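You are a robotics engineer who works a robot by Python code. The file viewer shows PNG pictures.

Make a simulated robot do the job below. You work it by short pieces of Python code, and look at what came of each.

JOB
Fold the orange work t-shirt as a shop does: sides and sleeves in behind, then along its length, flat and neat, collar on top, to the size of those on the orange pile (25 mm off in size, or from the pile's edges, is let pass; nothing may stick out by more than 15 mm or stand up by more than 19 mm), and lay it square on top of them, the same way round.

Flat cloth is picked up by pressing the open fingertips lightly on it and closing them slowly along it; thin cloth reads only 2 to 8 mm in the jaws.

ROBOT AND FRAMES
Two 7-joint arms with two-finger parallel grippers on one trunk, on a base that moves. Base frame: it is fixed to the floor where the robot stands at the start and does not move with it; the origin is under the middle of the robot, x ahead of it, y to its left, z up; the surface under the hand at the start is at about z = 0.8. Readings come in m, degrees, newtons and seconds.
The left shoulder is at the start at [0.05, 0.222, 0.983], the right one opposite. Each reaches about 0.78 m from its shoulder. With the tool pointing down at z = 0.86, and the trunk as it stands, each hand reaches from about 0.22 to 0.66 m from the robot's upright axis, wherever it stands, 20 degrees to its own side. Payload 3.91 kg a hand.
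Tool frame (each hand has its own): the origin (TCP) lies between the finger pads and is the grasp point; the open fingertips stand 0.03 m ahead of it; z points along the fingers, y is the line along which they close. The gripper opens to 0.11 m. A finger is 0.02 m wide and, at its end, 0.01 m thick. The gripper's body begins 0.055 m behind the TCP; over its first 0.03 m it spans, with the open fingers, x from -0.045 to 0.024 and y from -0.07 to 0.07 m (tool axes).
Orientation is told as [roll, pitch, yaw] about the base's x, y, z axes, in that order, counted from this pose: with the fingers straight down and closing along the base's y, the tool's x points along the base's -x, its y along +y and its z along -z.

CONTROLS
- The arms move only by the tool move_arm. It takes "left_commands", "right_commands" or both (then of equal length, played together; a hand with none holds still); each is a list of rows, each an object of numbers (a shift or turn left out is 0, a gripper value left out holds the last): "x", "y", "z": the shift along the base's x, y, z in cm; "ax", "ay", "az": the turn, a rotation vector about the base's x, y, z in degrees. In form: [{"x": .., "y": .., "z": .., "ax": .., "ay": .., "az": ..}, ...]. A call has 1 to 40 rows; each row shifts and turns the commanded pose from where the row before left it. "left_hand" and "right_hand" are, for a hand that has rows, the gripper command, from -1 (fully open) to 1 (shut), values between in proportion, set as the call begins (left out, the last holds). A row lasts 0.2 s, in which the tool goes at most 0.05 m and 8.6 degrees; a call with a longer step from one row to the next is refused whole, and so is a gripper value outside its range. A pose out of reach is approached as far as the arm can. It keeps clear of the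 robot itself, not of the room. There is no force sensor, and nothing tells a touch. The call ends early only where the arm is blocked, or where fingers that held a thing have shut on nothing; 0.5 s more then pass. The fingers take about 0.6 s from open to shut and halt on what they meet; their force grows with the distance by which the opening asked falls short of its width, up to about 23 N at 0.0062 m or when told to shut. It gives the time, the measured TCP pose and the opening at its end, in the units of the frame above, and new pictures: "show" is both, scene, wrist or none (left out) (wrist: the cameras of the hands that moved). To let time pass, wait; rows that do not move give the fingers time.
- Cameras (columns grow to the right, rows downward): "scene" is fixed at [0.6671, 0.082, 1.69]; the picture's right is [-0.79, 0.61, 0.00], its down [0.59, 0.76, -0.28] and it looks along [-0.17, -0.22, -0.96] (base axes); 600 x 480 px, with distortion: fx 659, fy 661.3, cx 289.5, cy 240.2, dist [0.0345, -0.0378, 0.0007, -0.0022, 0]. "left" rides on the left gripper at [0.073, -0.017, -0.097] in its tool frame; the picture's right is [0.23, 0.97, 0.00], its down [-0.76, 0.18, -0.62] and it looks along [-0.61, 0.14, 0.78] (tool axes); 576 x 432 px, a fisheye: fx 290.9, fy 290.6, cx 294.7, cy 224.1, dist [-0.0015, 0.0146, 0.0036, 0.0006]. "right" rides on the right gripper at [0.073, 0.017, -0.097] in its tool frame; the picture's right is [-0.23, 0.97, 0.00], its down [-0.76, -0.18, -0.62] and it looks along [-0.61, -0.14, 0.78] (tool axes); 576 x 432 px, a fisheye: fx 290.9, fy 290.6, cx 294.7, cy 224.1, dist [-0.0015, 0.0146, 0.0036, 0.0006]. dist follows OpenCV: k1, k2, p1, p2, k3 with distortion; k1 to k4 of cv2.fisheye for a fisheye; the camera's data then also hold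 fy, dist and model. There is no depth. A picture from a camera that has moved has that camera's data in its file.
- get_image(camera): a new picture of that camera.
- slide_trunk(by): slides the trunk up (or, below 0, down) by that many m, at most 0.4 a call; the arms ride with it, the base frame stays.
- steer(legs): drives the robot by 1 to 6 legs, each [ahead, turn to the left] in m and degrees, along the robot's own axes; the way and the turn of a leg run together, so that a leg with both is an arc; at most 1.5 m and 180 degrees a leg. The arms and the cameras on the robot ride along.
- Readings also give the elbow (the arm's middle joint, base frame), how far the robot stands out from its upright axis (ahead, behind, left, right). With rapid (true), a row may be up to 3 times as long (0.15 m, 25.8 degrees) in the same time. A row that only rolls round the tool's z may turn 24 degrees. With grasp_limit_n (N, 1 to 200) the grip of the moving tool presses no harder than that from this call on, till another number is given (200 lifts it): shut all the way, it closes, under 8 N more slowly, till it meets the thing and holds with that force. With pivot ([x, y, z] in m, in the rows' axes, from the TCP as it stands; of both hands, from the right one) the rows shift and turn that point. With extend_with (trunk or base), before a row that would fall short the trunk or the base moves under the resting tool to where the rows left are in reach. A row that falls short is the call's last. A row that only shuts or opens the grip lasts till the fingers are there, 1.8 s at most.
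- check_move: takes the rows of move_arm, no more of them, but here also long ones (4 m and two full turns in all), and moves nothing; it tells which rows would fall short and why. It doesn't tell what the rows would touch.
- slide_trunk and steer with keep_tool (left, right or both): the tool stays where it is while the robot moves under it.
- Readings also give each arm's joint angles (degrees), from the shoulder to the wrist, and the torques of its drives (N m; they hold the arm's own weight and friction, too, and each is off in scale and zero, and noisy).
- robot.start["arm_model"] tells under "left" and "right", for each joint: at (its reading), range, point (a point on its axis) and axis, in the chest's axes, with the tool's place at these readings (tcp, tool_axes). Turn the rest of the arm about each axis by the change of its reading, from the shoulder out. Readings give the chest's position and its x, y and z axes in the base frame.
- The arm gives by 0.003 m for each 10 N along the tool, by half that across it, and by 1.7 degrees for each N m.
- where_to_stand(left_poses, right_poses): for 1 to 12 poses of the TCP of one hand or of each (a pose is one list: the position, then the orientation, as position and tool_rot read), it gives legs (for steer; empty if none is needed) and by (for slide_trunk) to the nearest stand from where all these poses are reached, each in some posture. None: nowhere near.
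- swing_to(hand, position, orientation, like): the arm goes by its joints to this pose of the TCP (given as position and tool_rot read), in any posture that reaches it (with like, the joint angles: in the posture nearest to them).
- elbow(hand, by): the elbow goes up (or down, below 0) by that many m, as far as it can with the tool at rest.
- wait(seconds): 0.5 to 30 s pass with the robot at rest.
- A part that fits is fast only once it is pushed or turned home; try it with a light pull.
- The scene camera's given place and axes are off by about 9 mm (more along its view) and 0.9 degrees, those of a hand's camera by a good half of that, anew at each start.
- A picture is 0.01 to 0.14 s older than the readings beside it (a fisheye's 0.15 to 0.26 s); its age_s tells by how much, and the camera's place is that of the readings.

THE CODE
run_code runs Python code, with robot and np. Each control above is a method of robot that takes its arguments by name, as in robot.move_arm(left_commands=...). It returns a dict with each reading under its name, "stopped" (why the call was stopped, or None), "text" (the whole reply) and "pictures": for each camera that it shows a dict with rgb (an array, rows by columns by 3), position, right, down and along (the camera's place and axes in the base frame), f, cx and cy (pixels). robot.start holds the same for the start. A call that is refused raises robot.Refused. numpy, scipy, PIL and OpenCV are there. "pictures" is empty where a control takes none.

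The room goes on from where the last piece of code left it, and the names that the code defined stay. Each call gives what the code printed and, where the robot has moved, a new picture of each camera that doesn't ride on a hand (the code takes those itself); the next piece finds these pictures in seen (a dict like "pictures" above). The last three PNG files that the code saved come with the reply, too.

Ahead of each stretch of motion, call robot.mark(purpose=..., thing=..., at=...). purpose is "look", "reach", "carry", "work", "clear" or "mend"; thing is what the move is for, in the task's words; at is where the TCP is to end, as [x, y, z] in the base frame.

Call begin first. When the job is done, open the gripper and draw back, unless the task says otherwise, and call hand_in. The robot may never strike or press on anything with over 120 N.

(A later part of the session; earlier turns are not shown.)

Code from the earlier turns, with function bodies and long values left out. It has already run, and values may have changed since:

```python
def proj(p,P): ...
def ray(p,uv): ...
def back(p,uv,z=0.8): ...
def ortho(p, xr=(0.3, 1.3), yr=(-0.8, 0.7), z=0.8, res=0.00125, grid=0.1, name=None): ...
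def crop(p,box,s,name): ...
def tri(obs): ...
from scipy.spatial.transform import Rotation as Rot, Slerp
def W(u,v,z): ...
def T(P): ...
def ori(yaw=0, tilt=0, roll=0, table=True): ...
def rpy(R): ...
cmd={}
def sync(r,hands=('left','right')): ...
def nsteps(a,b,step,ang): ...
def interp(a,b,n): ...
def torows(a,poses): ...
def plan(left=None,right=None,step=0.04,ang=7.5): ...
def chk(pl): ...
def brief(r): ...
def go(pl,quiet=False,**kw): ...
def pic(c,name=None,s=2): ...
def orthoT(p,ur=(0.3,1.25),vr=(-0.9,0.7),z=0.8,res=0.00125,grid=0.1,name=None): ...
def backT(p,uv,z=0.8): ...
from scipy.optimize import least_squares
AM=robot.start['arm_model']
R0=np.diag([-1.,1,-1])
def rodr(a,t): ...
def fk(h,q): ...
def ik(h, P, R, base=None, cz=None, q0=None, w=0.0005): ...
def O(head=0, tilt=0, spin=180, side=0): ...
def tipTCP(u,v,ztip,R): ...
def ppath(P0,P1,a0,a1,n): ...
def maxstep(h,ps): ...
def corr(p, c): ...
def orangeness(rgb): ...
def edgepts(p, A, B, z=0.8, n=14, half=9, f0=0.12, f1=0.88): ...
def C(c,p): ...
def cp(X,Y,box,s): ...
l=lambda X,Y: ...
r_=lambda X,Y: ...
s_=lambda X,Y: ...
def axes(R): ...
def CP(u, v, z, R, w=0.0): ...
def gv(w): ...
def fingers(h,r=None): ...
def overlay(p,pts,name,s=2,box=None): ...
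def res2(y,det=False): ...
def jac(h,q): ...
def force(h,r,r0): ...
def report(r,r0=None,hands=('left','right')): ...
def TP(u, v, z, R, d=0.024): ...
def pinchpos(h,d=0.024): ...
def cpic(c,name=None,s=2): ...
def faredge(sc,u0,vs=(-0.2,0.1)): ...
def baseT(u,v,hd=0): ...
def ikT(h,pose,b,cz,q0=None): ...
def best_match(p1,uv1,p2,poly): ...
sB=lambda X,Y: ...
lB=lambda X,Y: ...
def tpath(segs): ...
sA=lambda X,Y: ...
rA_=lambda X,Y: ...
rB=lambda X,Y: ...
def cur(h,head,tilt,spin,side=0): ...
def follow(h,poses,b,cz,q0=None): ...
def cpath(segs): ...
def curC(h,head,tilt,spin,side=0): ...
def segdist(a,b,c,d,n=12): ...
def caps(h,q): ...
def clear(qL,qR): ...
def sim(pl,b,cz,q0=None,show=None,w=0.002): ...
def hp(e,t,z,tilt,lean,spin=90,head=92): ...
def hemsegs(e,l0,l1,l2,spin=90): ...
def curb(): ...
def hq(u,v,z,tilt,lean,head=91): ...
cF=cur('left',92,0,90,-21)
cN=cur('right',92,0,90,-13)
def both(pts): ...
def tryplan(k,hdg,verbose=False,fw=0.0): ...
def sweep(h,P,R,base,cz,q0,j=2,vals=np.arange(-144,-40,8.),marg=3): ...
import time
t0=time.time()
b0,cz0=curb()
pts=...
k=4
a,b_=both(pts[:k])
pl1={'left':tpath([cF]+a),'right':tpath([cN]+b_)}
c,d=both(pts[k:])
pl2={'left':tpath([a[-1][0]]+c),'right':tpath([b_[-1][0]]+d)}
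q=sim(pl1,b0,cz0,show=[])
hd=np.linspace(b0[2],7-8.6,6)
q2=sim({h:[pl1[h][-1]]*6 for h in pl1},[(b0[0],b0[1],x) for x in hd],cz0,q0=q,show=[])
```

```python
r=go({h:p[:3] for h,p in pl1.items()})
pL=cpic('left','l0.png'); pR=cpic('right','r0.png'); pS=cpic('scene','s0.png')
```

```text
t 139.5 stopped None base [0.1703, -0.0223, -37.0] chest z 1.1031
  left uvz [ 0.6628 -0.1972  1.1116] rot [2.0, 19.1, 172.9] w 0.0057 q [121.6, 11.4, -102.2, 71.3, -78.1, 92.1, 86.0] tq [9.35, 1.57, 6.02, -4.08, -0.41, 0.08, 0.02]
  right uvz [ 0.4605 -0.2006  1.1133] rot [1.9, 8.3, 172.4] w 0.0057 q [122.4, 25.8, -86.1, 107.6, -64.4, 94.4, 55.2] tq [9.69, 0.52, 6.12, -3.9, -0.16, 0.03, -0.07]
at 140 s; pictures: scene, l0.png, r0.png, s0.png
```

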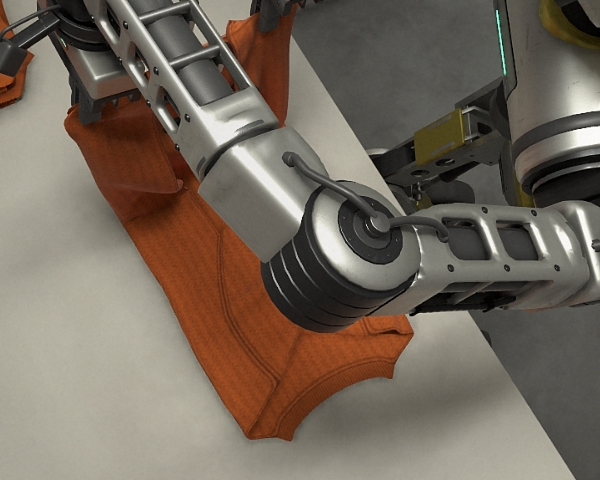

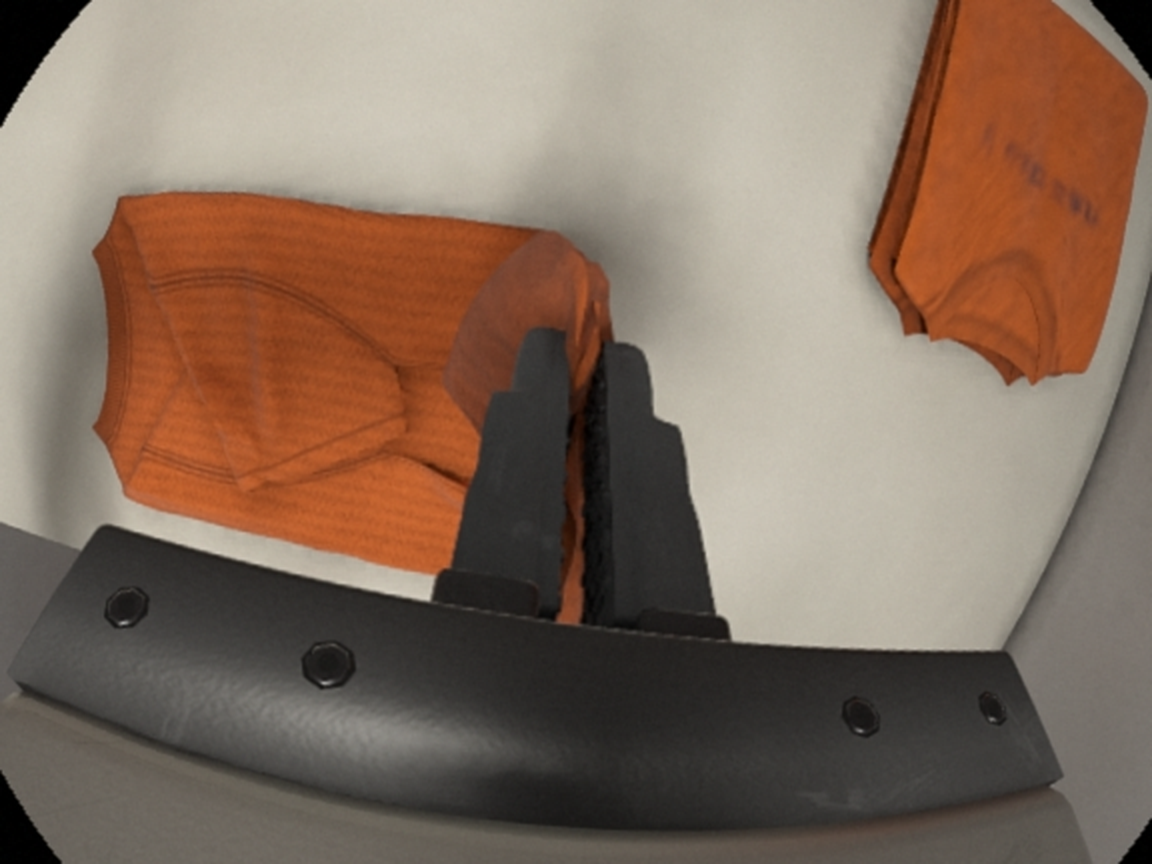

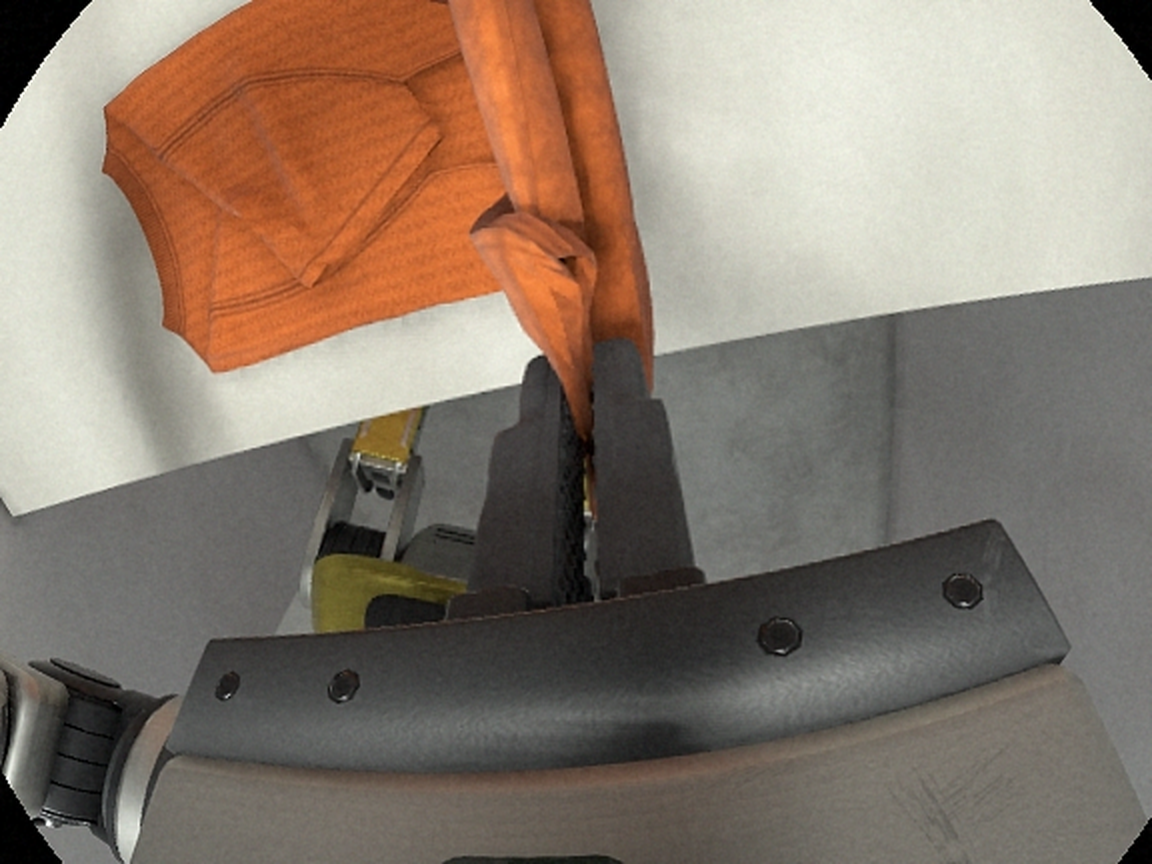

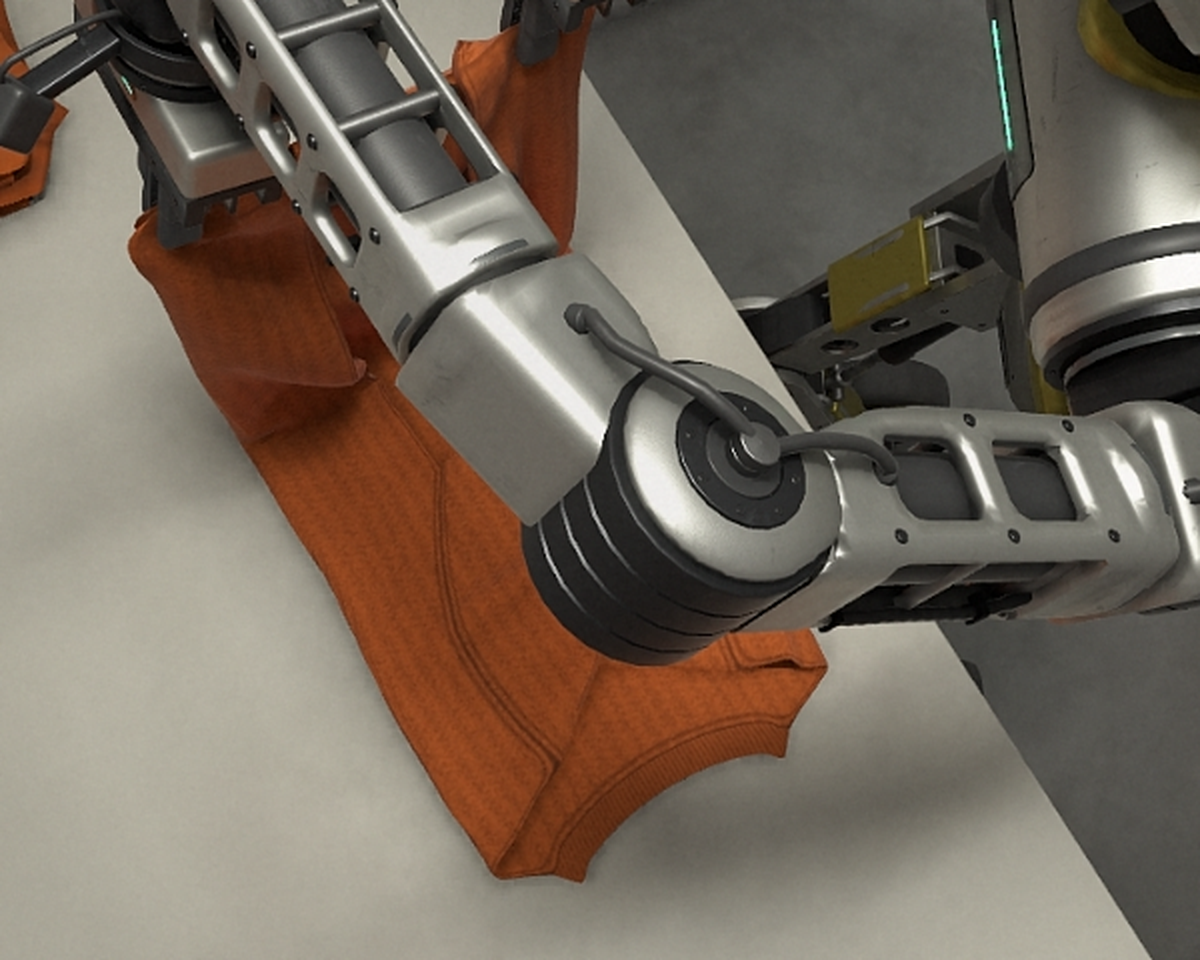

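```python
crop(pS,(50,80,250,260),5,'c1.png'); crop(pL,(170,90,330,320),4,'c2.png'); crop(pR,(180,0,350,240),4,'c3.png')
print(T(tri([pS,pL],[(362/2,377/2),(444/2,378/2)])[0]) if 0 else '')
```

```text
at 140 s; pictures: c1.png, c2.png, c3.png
```

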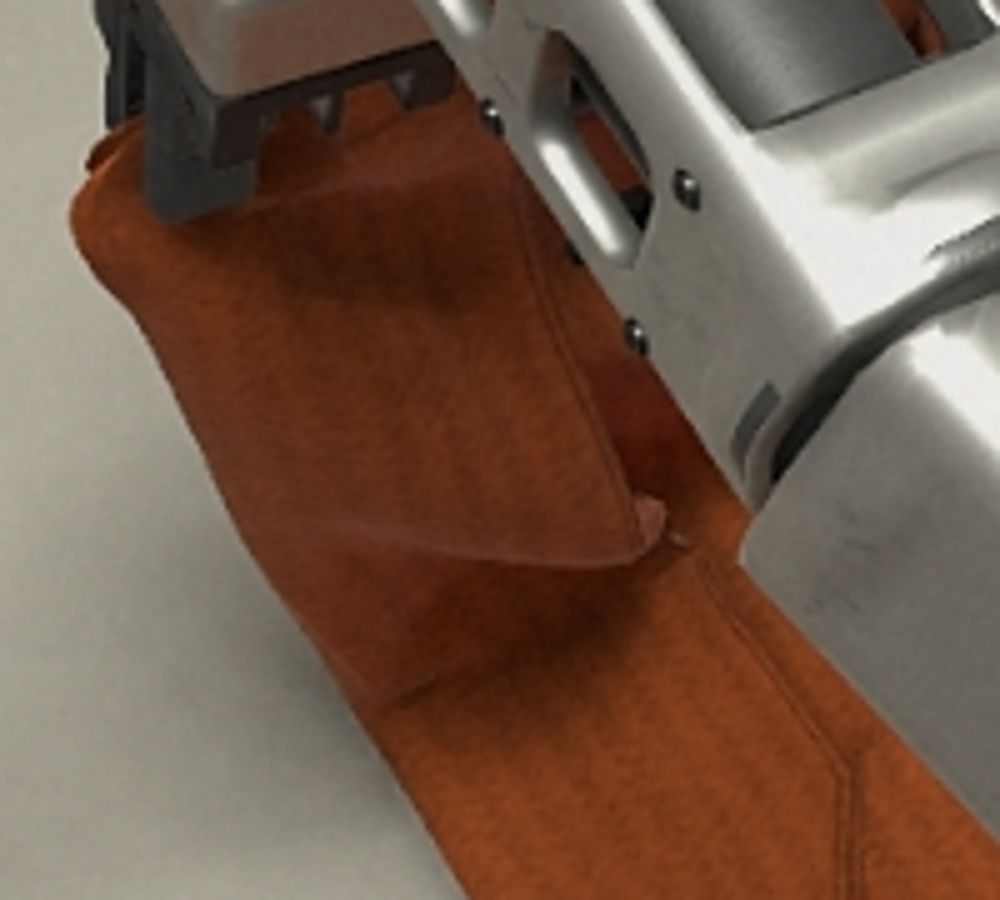

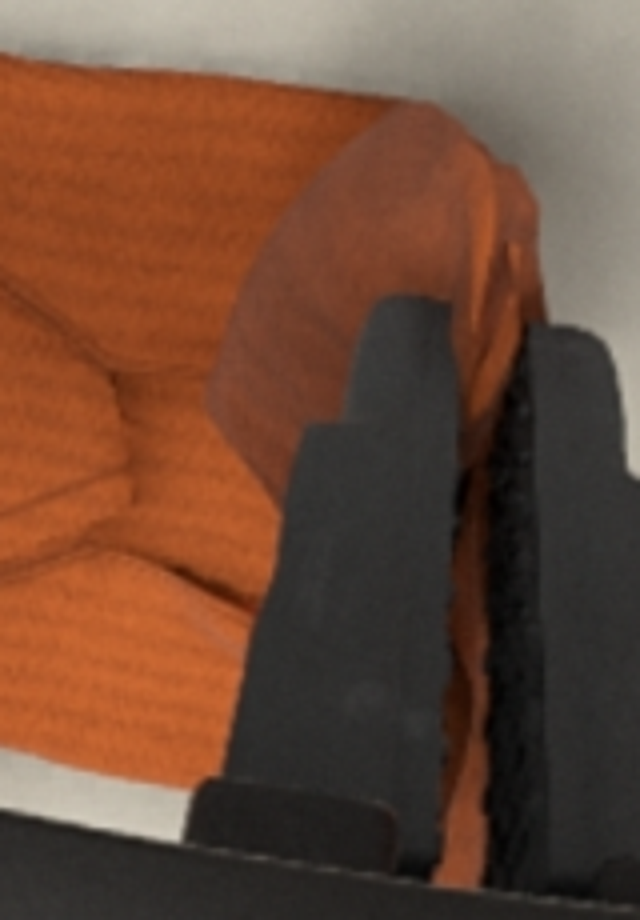

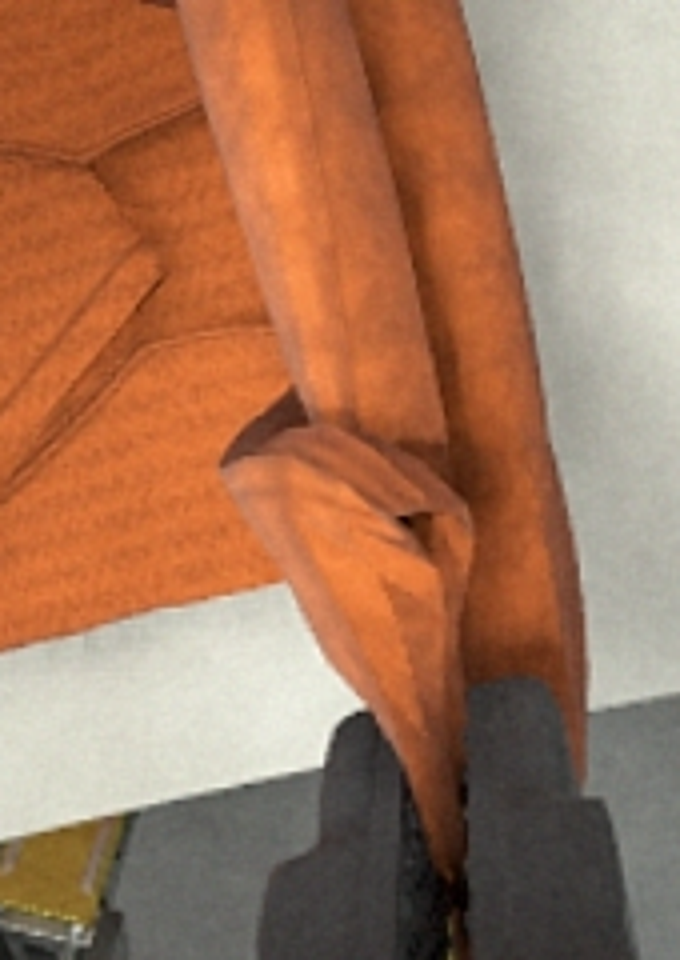

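```python
X,e=tri([(pS,(50+645/5,80+550/5)),(pL,(170+208/4,90+400/4))]);print(T(X).round(3),e)
print('foot far',backT(pS,(50+368/5,80+712/5),0.805).round(3),backT(pL,(170+430/4,90+102/4),0.805).round(3))
print('foot inner',backT(pS,(50+680/5,80+540/5),0.805).round(3))
for z in (0.85,0.9,0.95,1.0): print(z,backT(pS,(50+245/5,80+525/5),z).round(3))
print('outer silhouette R',[backT(pR,uv,0.83).round(3) for uv in [(180+585/4,700/4),(180+548/4,440/4),(180+500/4,150/4)]])
```

```text
[ 0.621 -0.15   0.908] [array([ 0.3, -0.4]), array([-0.1, -0.6])]
foot far [[ 0.708 -0.188  0.805]] [[ 0.715 -0.197  0.805]]
foot inner [[ 0.608 -0.191  0.805]]
0.85 [[ 0.711 -0.234  0.85 ]]
0.9 [[ 0.707 -0.21   0.9  ]]
0.95 [[ 0.703 -0.185  0.95 ]]
1.0 [[ 0.699 -0.161  1.   ]]
outer silhouette R [array([[ 0.368, -0.228,  0.83 ]]), array([[ 0.463, -0.234,  0.83 ]]), array([[ 0.561, -0.239,  0.83 ]])]
at 140 s; pictures: none, as the robot has not moved
```

```python
r=go({h:p[3:] for h,p in pl1.items()})
pL=cpic('left','l0.png'); pR=cpic('right','r0.png'); pS=cpic('scene','s0.png')
```

```text
t 141.5 stopped None base [0.1704, -0.0222, -37.0] chest z 1.104
  left uvz [ 0.6692 -0.0963  1.0626] rot [6.2, 15.1, 173.9] w 0.0057 q [121.2, 35.0, -104.6, 97.4, -79.6, 84.7, 89.7] tq [8.51, -1.62, 6.25, -3.48, -0.22, 0.19, 0.02]
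  right uvz [ 0.4689 -0.099   1.0638] rot [5.9, 2.2, 172.6] w 0.0055 q [121.5, 4.5, -90.2, 100.9, -63.1, 91.0, 66.3] tq [9.4, 1.94, 6.3, -3.44, -0.14, 0.01, -0.09]
at 142 s; pictures: scene, l0.png, r0.png, s0.png
```

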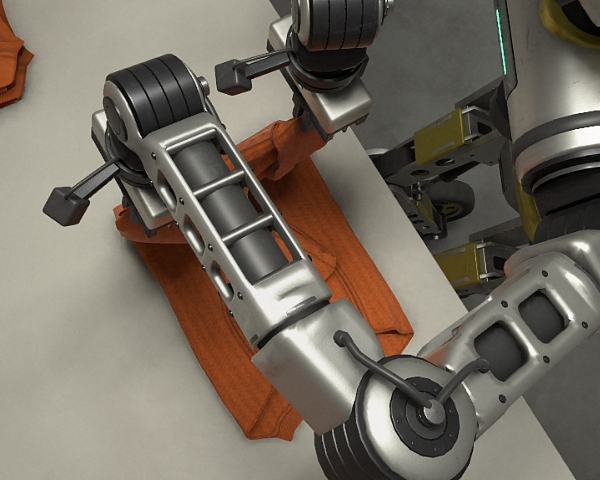

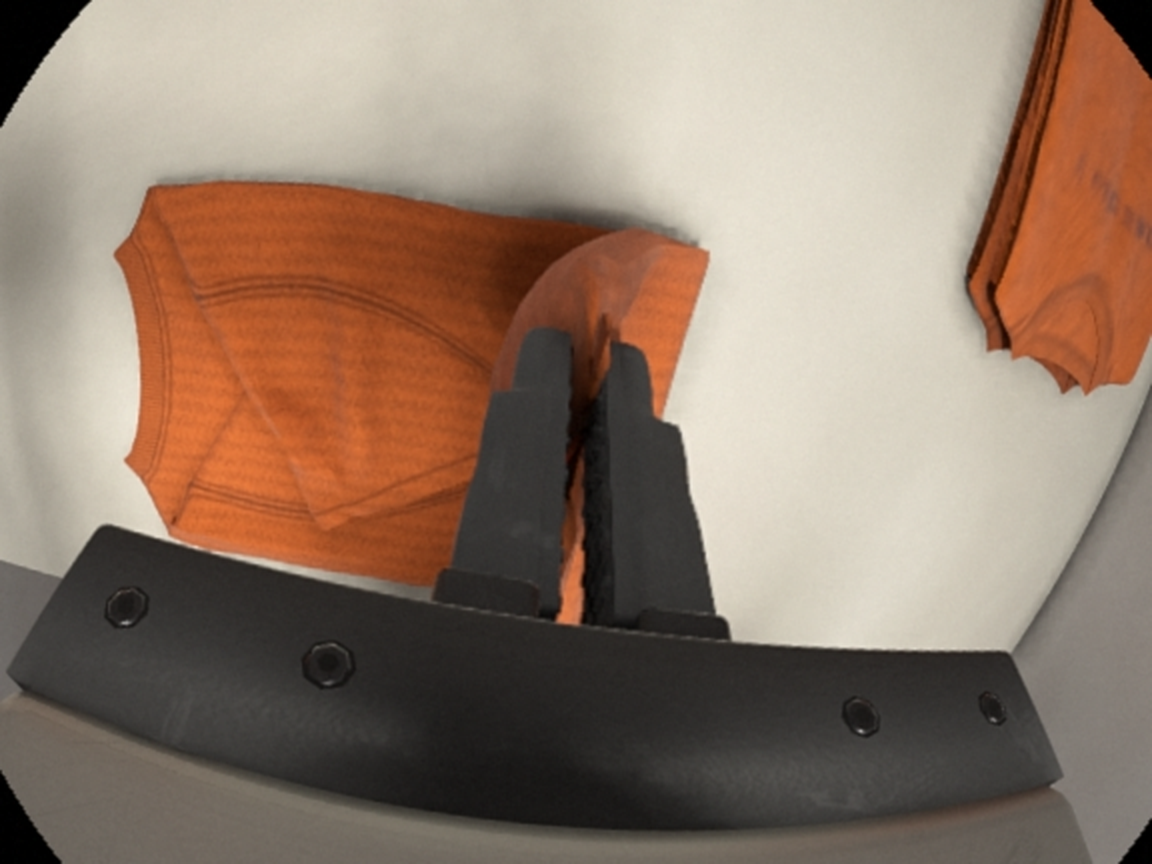

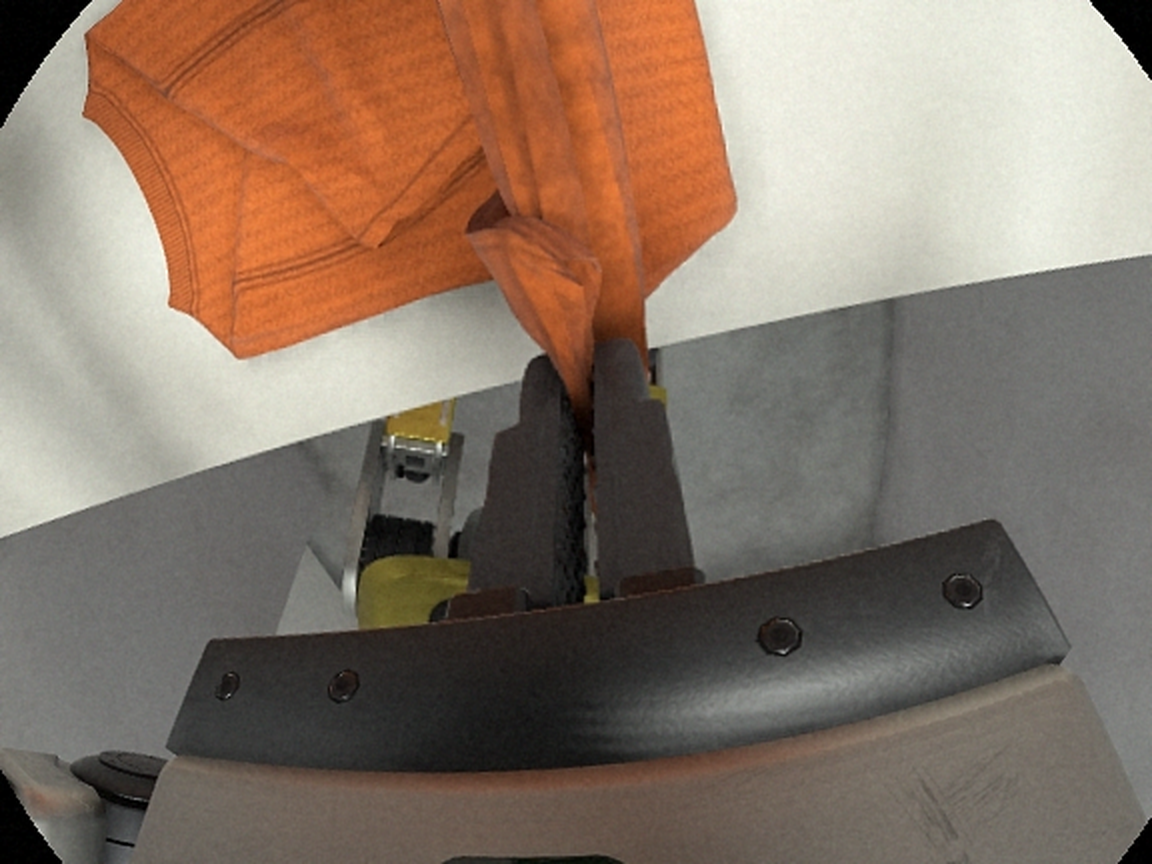

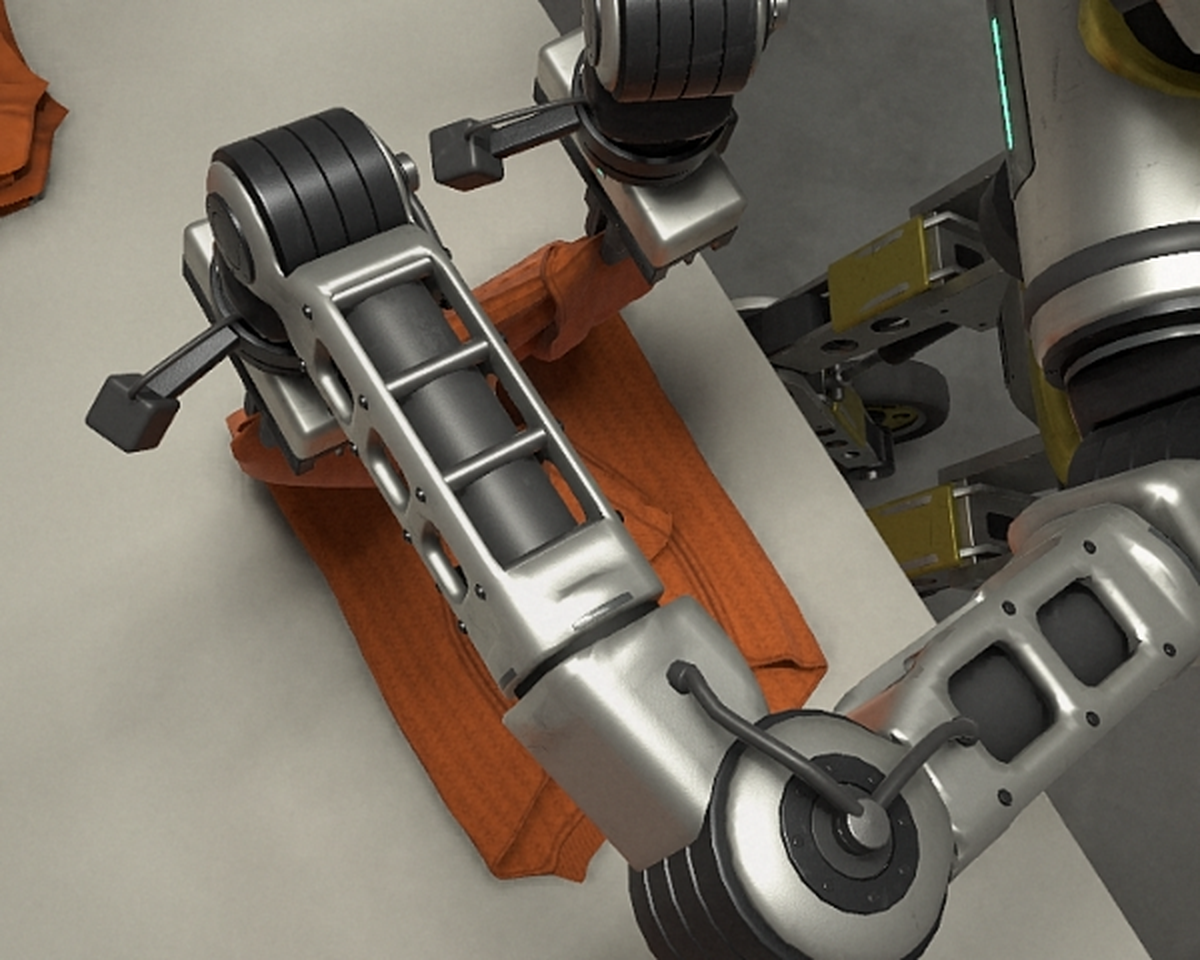

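```python
for z in (0.805,0.82): print(z,backT(pL,[(708/2,251/2),(662/2,415/2)],z).round(3),backT(pR,[(736/2,210/2),(696/2,2/2)],z).round(3))
orthoT(pL,(0.35,0.85),(-0.3,0.25),0.81,0.0007,0.05,'o1.png');orthoT(pR,(0.35,0.85),(-0.3,0.25),0.81,0.0007,0.05,'o2.png')
```

```text
0.805 [[ 0.712 -0.212  0.805]
 [ 0.596 -0.212  0.805]] [[ 0.44  -0.216  0.805]
 [ 0.576 -0.214  0.805]]
0.82 [[ 0.712 -0.206  0.82 ]
 [ 0.601 -0.206  0.82 ]] [[ 0.444 -0.212  0.82 ]
 [ 0.574 -0.209  0.82 ]]
at 142 s; pictures: o1.png, o2.png
```

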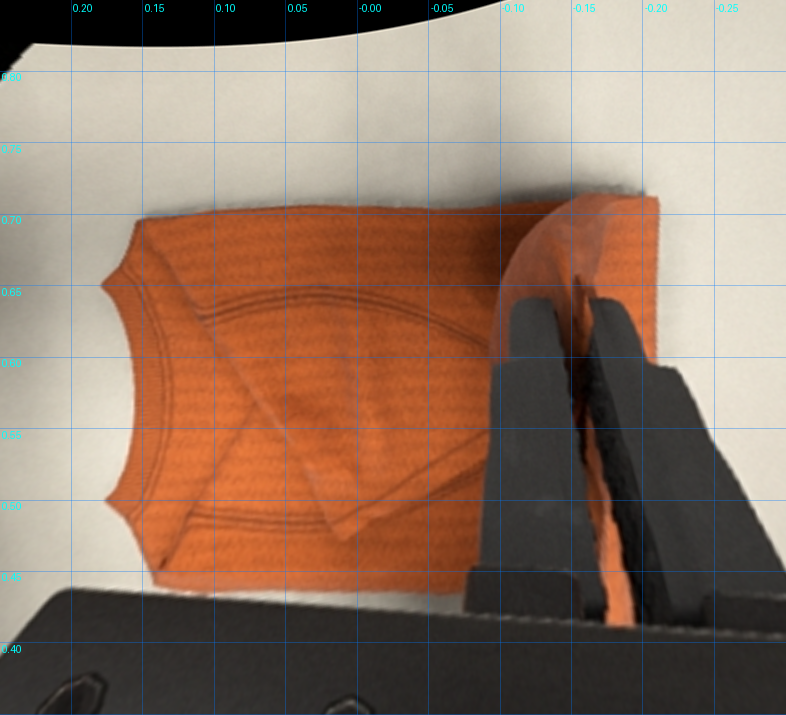

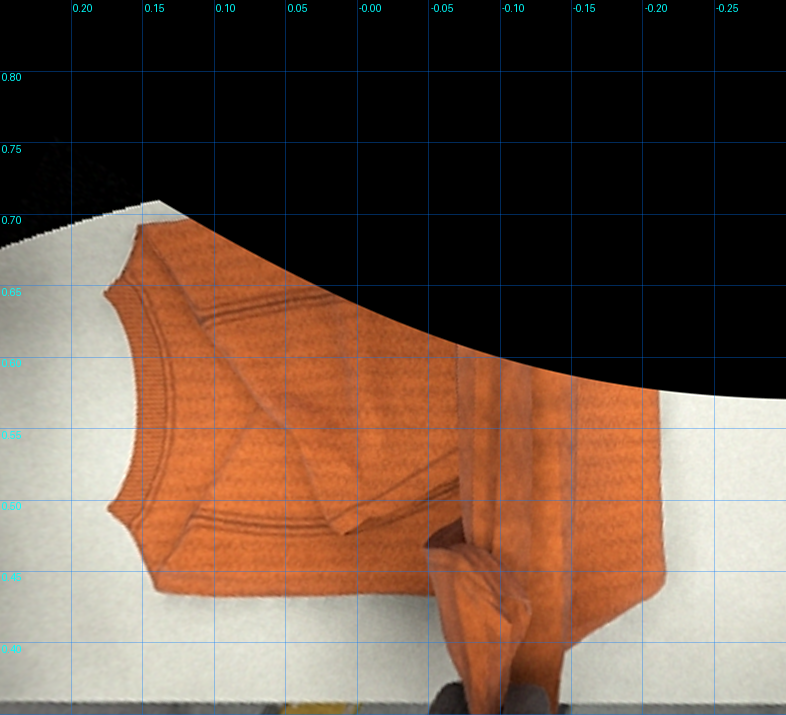

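```python
cF=cur('left',91,-6,90,-15); cN=cur('right',91,-6,90,-2)
pts=[(0.573,-0.045,1.048,-9,13,0,2),(0.573,0.0,1.02,-13,11,0,2),(0.573,0.045,0.975,-18,8,0,2),(0.573,0.08,0.915,-23,5,0,2),(0.573,0.10,0.86,-26,4,0,2),(0.573,0.108,0.83,-28,3,0,1)]
k=1
a,b_=both(pts[:k]); pl1={'left':tpath([cF]+a),'right':tpath([cN]+b_)}
c,d=both(pts[k:]); pl2={'left':tpath([a[-1][0]]+c),'right':tpath([b_[-1][0]]+d)}
q=sim(pl1,b0,cz0,show=[])
hd=np.linspace(b0[2],10-8.6,6)
q2=sim({h:[pl1[h][-1]]*6 for h in pl1},[(b0[0],b0[1],x) for x in hd],cz0,q0=q,show=[])
q3=sim(pl2,(b0[0],b0[1],hd[-1]),cz0,q0=q2)
t=chk(pl1)['text'];print(t)
if 'fall short' not in t:
    r=go(pl1)
    pL=cpic('left','l0.png'); pR=cpic('right','r0.png')
    orthoT(pL,(0.35,0.85),(-0.3,0.25),0.82,0.0007,0.05,'o1.png');orthoT(pR,(0.35,0.85),(-0.3,0.25),0.82,0.0007,0.05,'o2.png')
```

```text
1 L [123, 48, -103, 105, -78, 86, 86] (0.0, 0.0) [0.58, 0.27, 1.22] R [124, -8, -89, 90, -60, 95, 68] (0.0, 0.0) [0.35, -0.28, 1.27] (np.float64(0.032), 'wr', 'cam')
5 L [113, -8, -94, 59, -73, 81, 60] (0.0, 0.0) [0.46, 0.22, 1.22] R [129, 30, -96, 121, -53, 94, 96] (0.0, 0.0) [0.49, -0.3, 1.27] (np.float64(0.035), 'fore', 'fore')
0 L [111, -2, -94, 65, -73, 79, 60] (0.0, 0.0) [0.46, 0.25, 1.21] R [128, 24, -98, 118, -54, 93, 98] (0.0, 0.0) [0.5, -0.27, 1.27] (np.float64(0.039), 'wr', 'cam')
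1 L [109, 3, -94, 70, -73, 77, 59] (0.0, 0.0) [0.46, 0.28, 1.2] R [126, 18, -99, 114, -55, 92, 99] (0.0, 0.0) [0.5, -0.24, 1.27] (np.float64(0.035), 'fore', 'fore')
2 L [106, 9, -95, 74, -74, 74, 57] (0.0, 0.0) [0.46, 0.31, 1.18] R [124, 11, -101, 110, -57, 91, 101] (0.0, 0.0) [0.51, -0.2, 1.27] (np.float64(0.042), 'fore', 'fore')
3 L [103, 13, -95, 77, -73, 72, 55] (0.0, 0.0) [0.46, 0.33, 1.17] R [121, 4, -103, 105, -58, 91, 101] (0.0, 0.0) [0.51, -0.16, 1.25] (np.float64(0.036), 'fore', 'fore')
4 L [99, 17, -96, 79, -73, 69, 51] (0.0, 0.0) [0.45, 0.35, 1.15] R [118, -1, -106, 101, -60, 90, 102] (0.0, 0.0) [0.52, -0.14, 1.24] (np.float64(0.037), 'fore', 'fore')
5 L [95, 20, -96, 79, -73, 66, 47] (0.0, 0.0) [0.45, 0.36, 1.13] R [114, -7, -109, 95, -61, 90, 102] (0.0, 0.0) [0.52, -0.11, 1.22] (np.float64(0.031), 'fore', 'fore')
6 L [92, 22, -96, 79, -73, 64, 44] (0.0, 0.0) [0.45, 0.37, 1.11] R [111, -11, -112, 91, -63, 89, 102] (0.0, 0.0) [0.51, -0.09, 1.2] (np.float64(0.029), 'fore', 'fore')
7 L [88, 24, -97, 78, -73, 62, 41] (0.0, 0.0) [0.44, 0.38, 1.09] R [107, -15, -115, 87, -64, 88, 101] (0.0, 0.0) [0.51, -0.07, 1.18] (np.float64(0.032), 'fore', 'fore')
8 L [84, 24, -96, 75, -72, 60, 36] (0.0, 0.0) [0.44, 0.38, 1.07] R [103, -20, -118, 81, -65, 88, 100] (0.0, 0.0) [0.5, -0.04, 1.16] (np.float64(0.027), 'fore', 'fore')
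2 rows: every row is in reach
every row is in reach
t 143.1 stopped None base [0.1704, -0.0223, -37.0] chest z 1.1039
  left uvz [ 0.6709 -0.0398  1.0705] rot [9.3, 12.8, 174.6] w 0.0057 q [122.9, 47.4, -103.2, 104.7, -78.2, 85.5, 86.0] tq [7.46, -2.56, 7.08, -3.26, -0.31, -0.09, 0.01]
  right uvz [ 0.4698 -0.0425  1.0719] rot [8.9, 0.3, 172.2] w 0.0055 q [124.0, -7.6, -88.8, 91.0, -59.8, 94.4, 69.0] tq [8.57, 2.97, 6.27, -3.32, -0.23, 0.07, -0.02]
at 144 s; pictures: scene, r0.png, o1.png, o2.png
```

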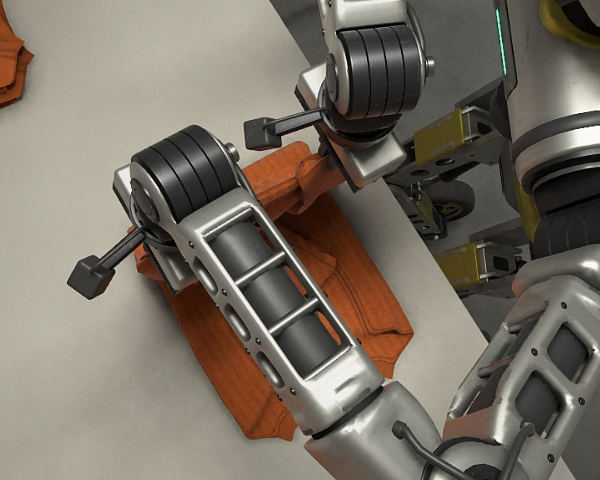

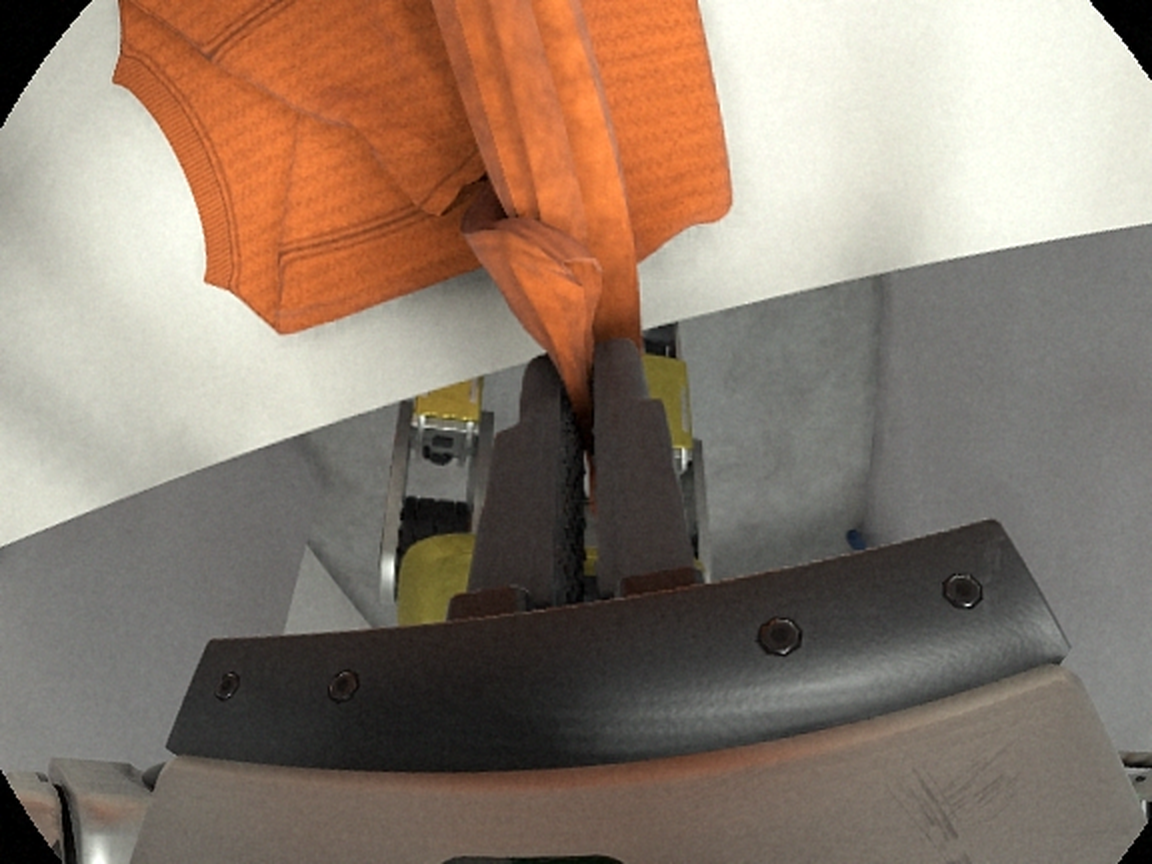

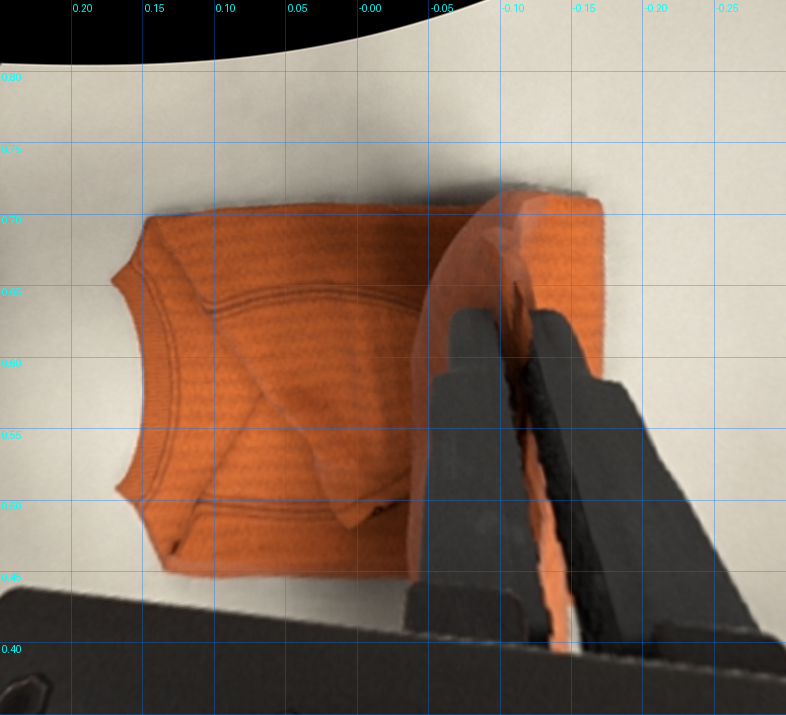

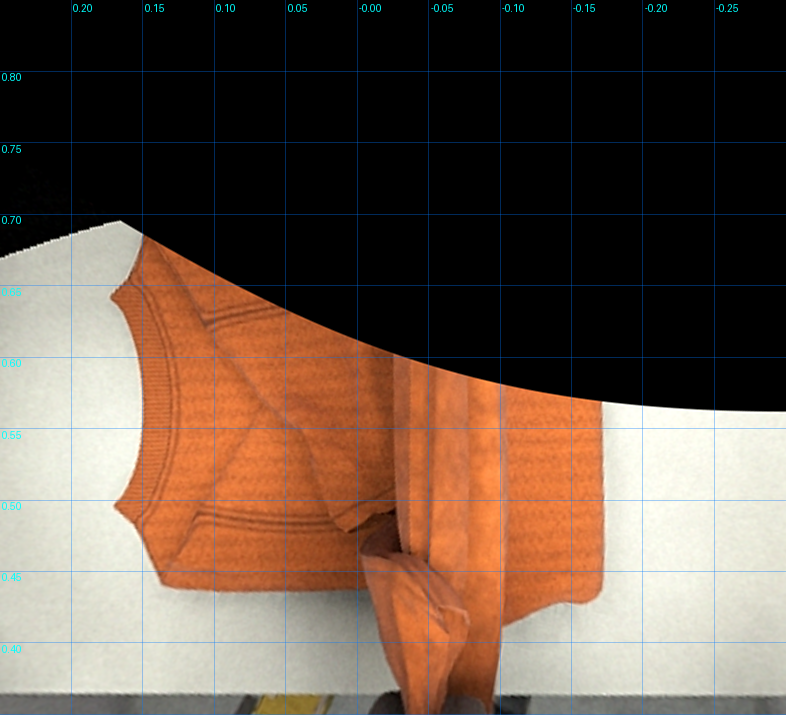

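```python
old={h:cmd[h] for h in cmd}
r=robot.steer(legs=[[0,38]],keep_tool='both')
sync(r); brief(r); print(r['text'][:300])
for h in old: print(h,(T(cmd[h][0]-old[h][0])*1000).round(1))
pL=cpic('left','l0.png'); pR=cpic('right','r0.png')
orthoT(pL,(0.35,0.85),(-0.3,0.25),0.82,0.0007,0.05,'o1.png');orthoT(pR,(0.35,0.85),(-0.3,0.25),0.82,0.0007,0.05,'o2.png')
```

```text
t 150.3 stopped None base [0.1696, -0.0184, 0.9] chest z 1.1036
  left uvz [ 0.6709 -0.0458  1.0703] rot [9.2, 12.8, 173.8] w 0.0057 q [112.9, -7.8, -93.6, 59.1, -73.6, 81.6, 59.6] tq [9.34, 3.3, 5.39, -3.56, -0.22, -0.21, -0.02]
  right uvz [ 0.4696 -0.0461  1.0717] rot [9.1, 0.1, 171.8] w 0.0055 q [129.2, 30.1, -96.4, 120.5, -53.1, 94.4, 95.8] tq [9.03, -0.26, 5.46, -4.13, 0.01, 0.17, -0.09]
time_s: 150.3
left_position: [0.6565, -0.1456, 1.0703]
left_tool_rot: [9.2, 12.8, 173.8]
left_width: 0.0057
left_joint angles: [112.9, -7.8, -93.6, 59.1, -73.6, 81.6, 59.6]
left_joint torques: [9.34, 3.3, 5.39, -3.56, -0.22, -0.21, -0.02]
left_elbow: [0.488, 0.144, 1.216]
right_position: [0.4574, -0
left [ 0.5 -5.9 -0.8]
right [-0.5 -3.4 -0. ]
at 151 s; pictures: scene, r0.png, o1.png, o2.png
```

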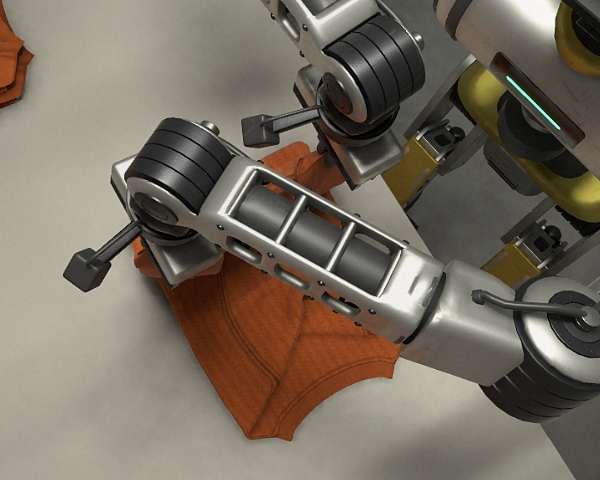

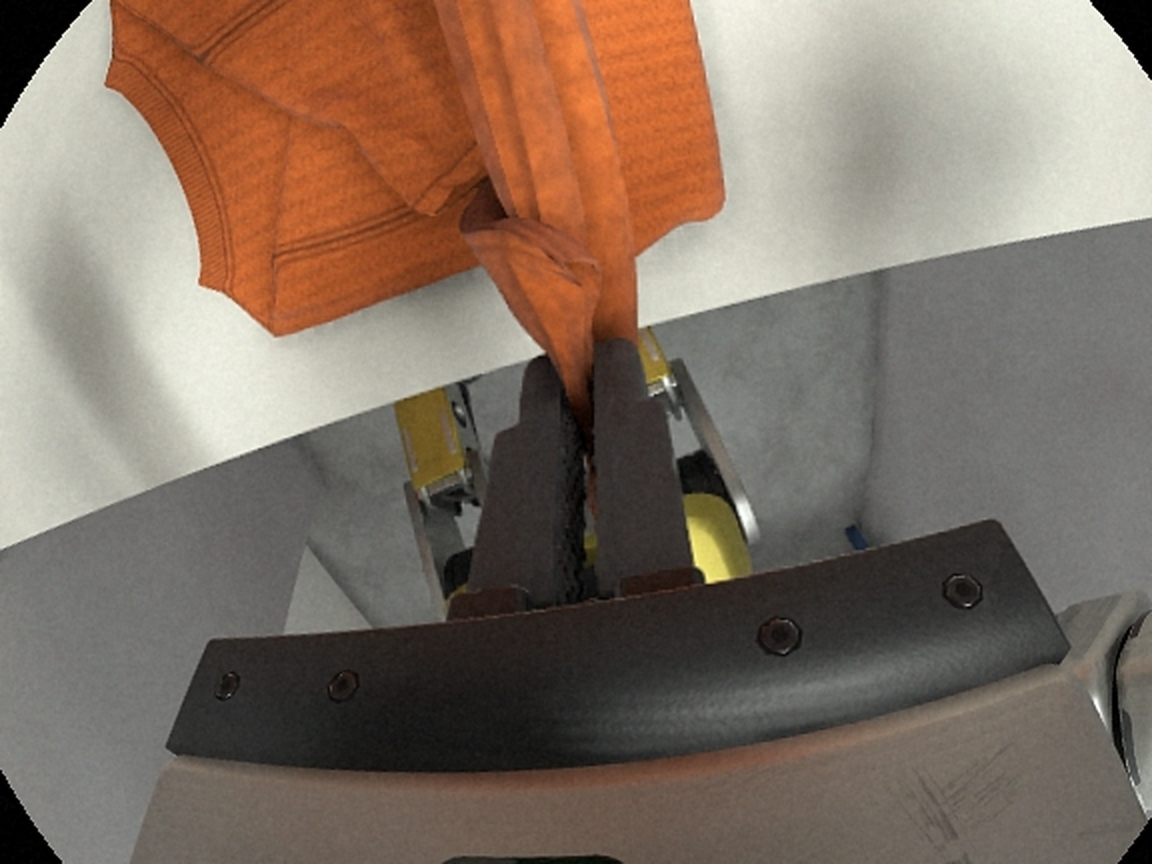

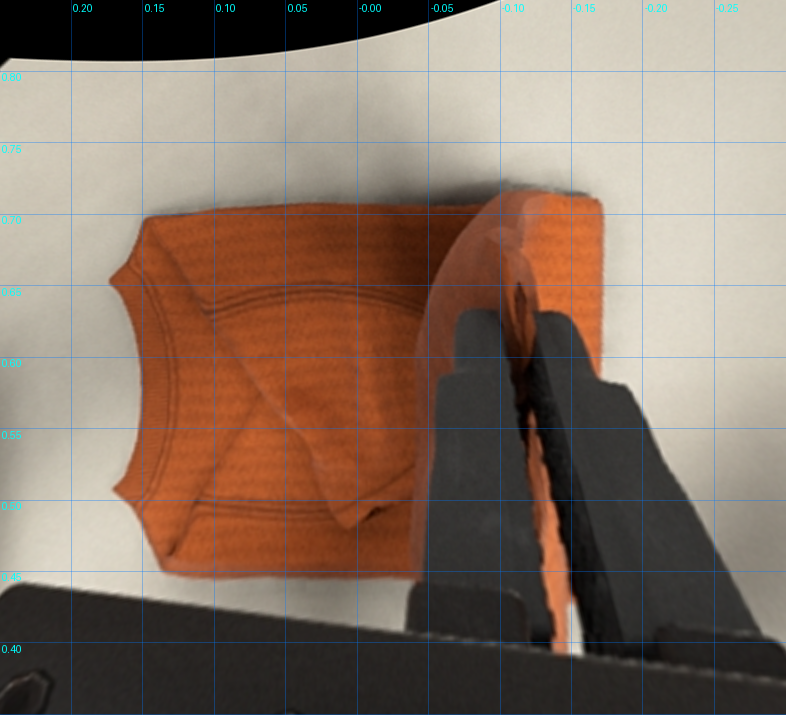

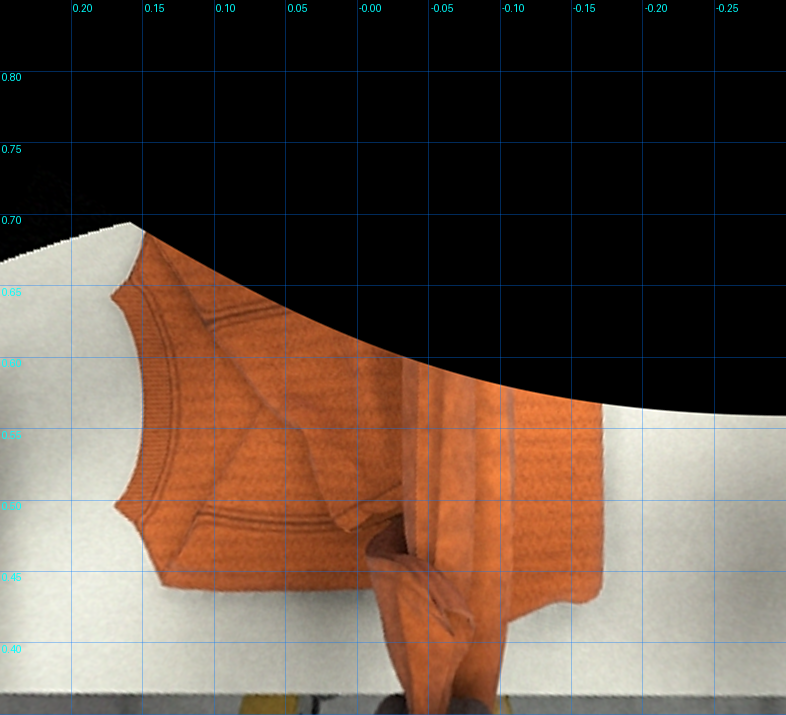

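```python
cF=cur('left',91,-9,90,-13); cN=cur('right',91,-9,90,0)
pts=[(0.573,0.0,1.01,-13,11,0,2),(0.573,0.042,0.96,-18,8,0,2),(0.573,0.072,0.905,-23,5,0,2),(0.573,0.09,0.86,-26,4,0,2)]
a,b_=both(pts); pl1={'left':tpath([cF]+a),'right':tpath([cN]+b_)}
t=chk(pl1)['text'];print(t)
if 'fall short' not in t:
    robot.mark(purpose="work",thing="fold the hem of the t-shirt up to the shoulders",at=[float(x) for x in pl1['left'][-1][0]])
    r=go(pl1)
    pL=cpic('left','l0.png'); pR=cpic('right','r0.png'); pS=cpic('scene','s0.png')
```

```text
8 rows: every row is in reach
every row is in reach
t 152.9 stopped None base [0.1696, -0.0184, 0.9] chest z 1.1037
  left uvz [0.6735 0.1021 0.8817] rot [26.1, 3.8, 174.3] w 0.0055 q [87.2, 23.7, -95.7, 78.8, -74.9, 61.4, 42.8] tq [10.47, -0.12, 6.96, -0.09, 0.07, -0.09, -0.04]
  right uvz [0.47   0.0995 0.8816] rot [26.1, 0.0, 172.3] w 0.0052 q [107.0, -14.4, -114.8, 88.6, -64.9, 88.1, 101.6] tq [10.39, 1.6, 5.61, -1.93, -0.07, 0.31, 0.01]
at 153 s; pictures: scene, l0.png, r0.png, s0.png
```

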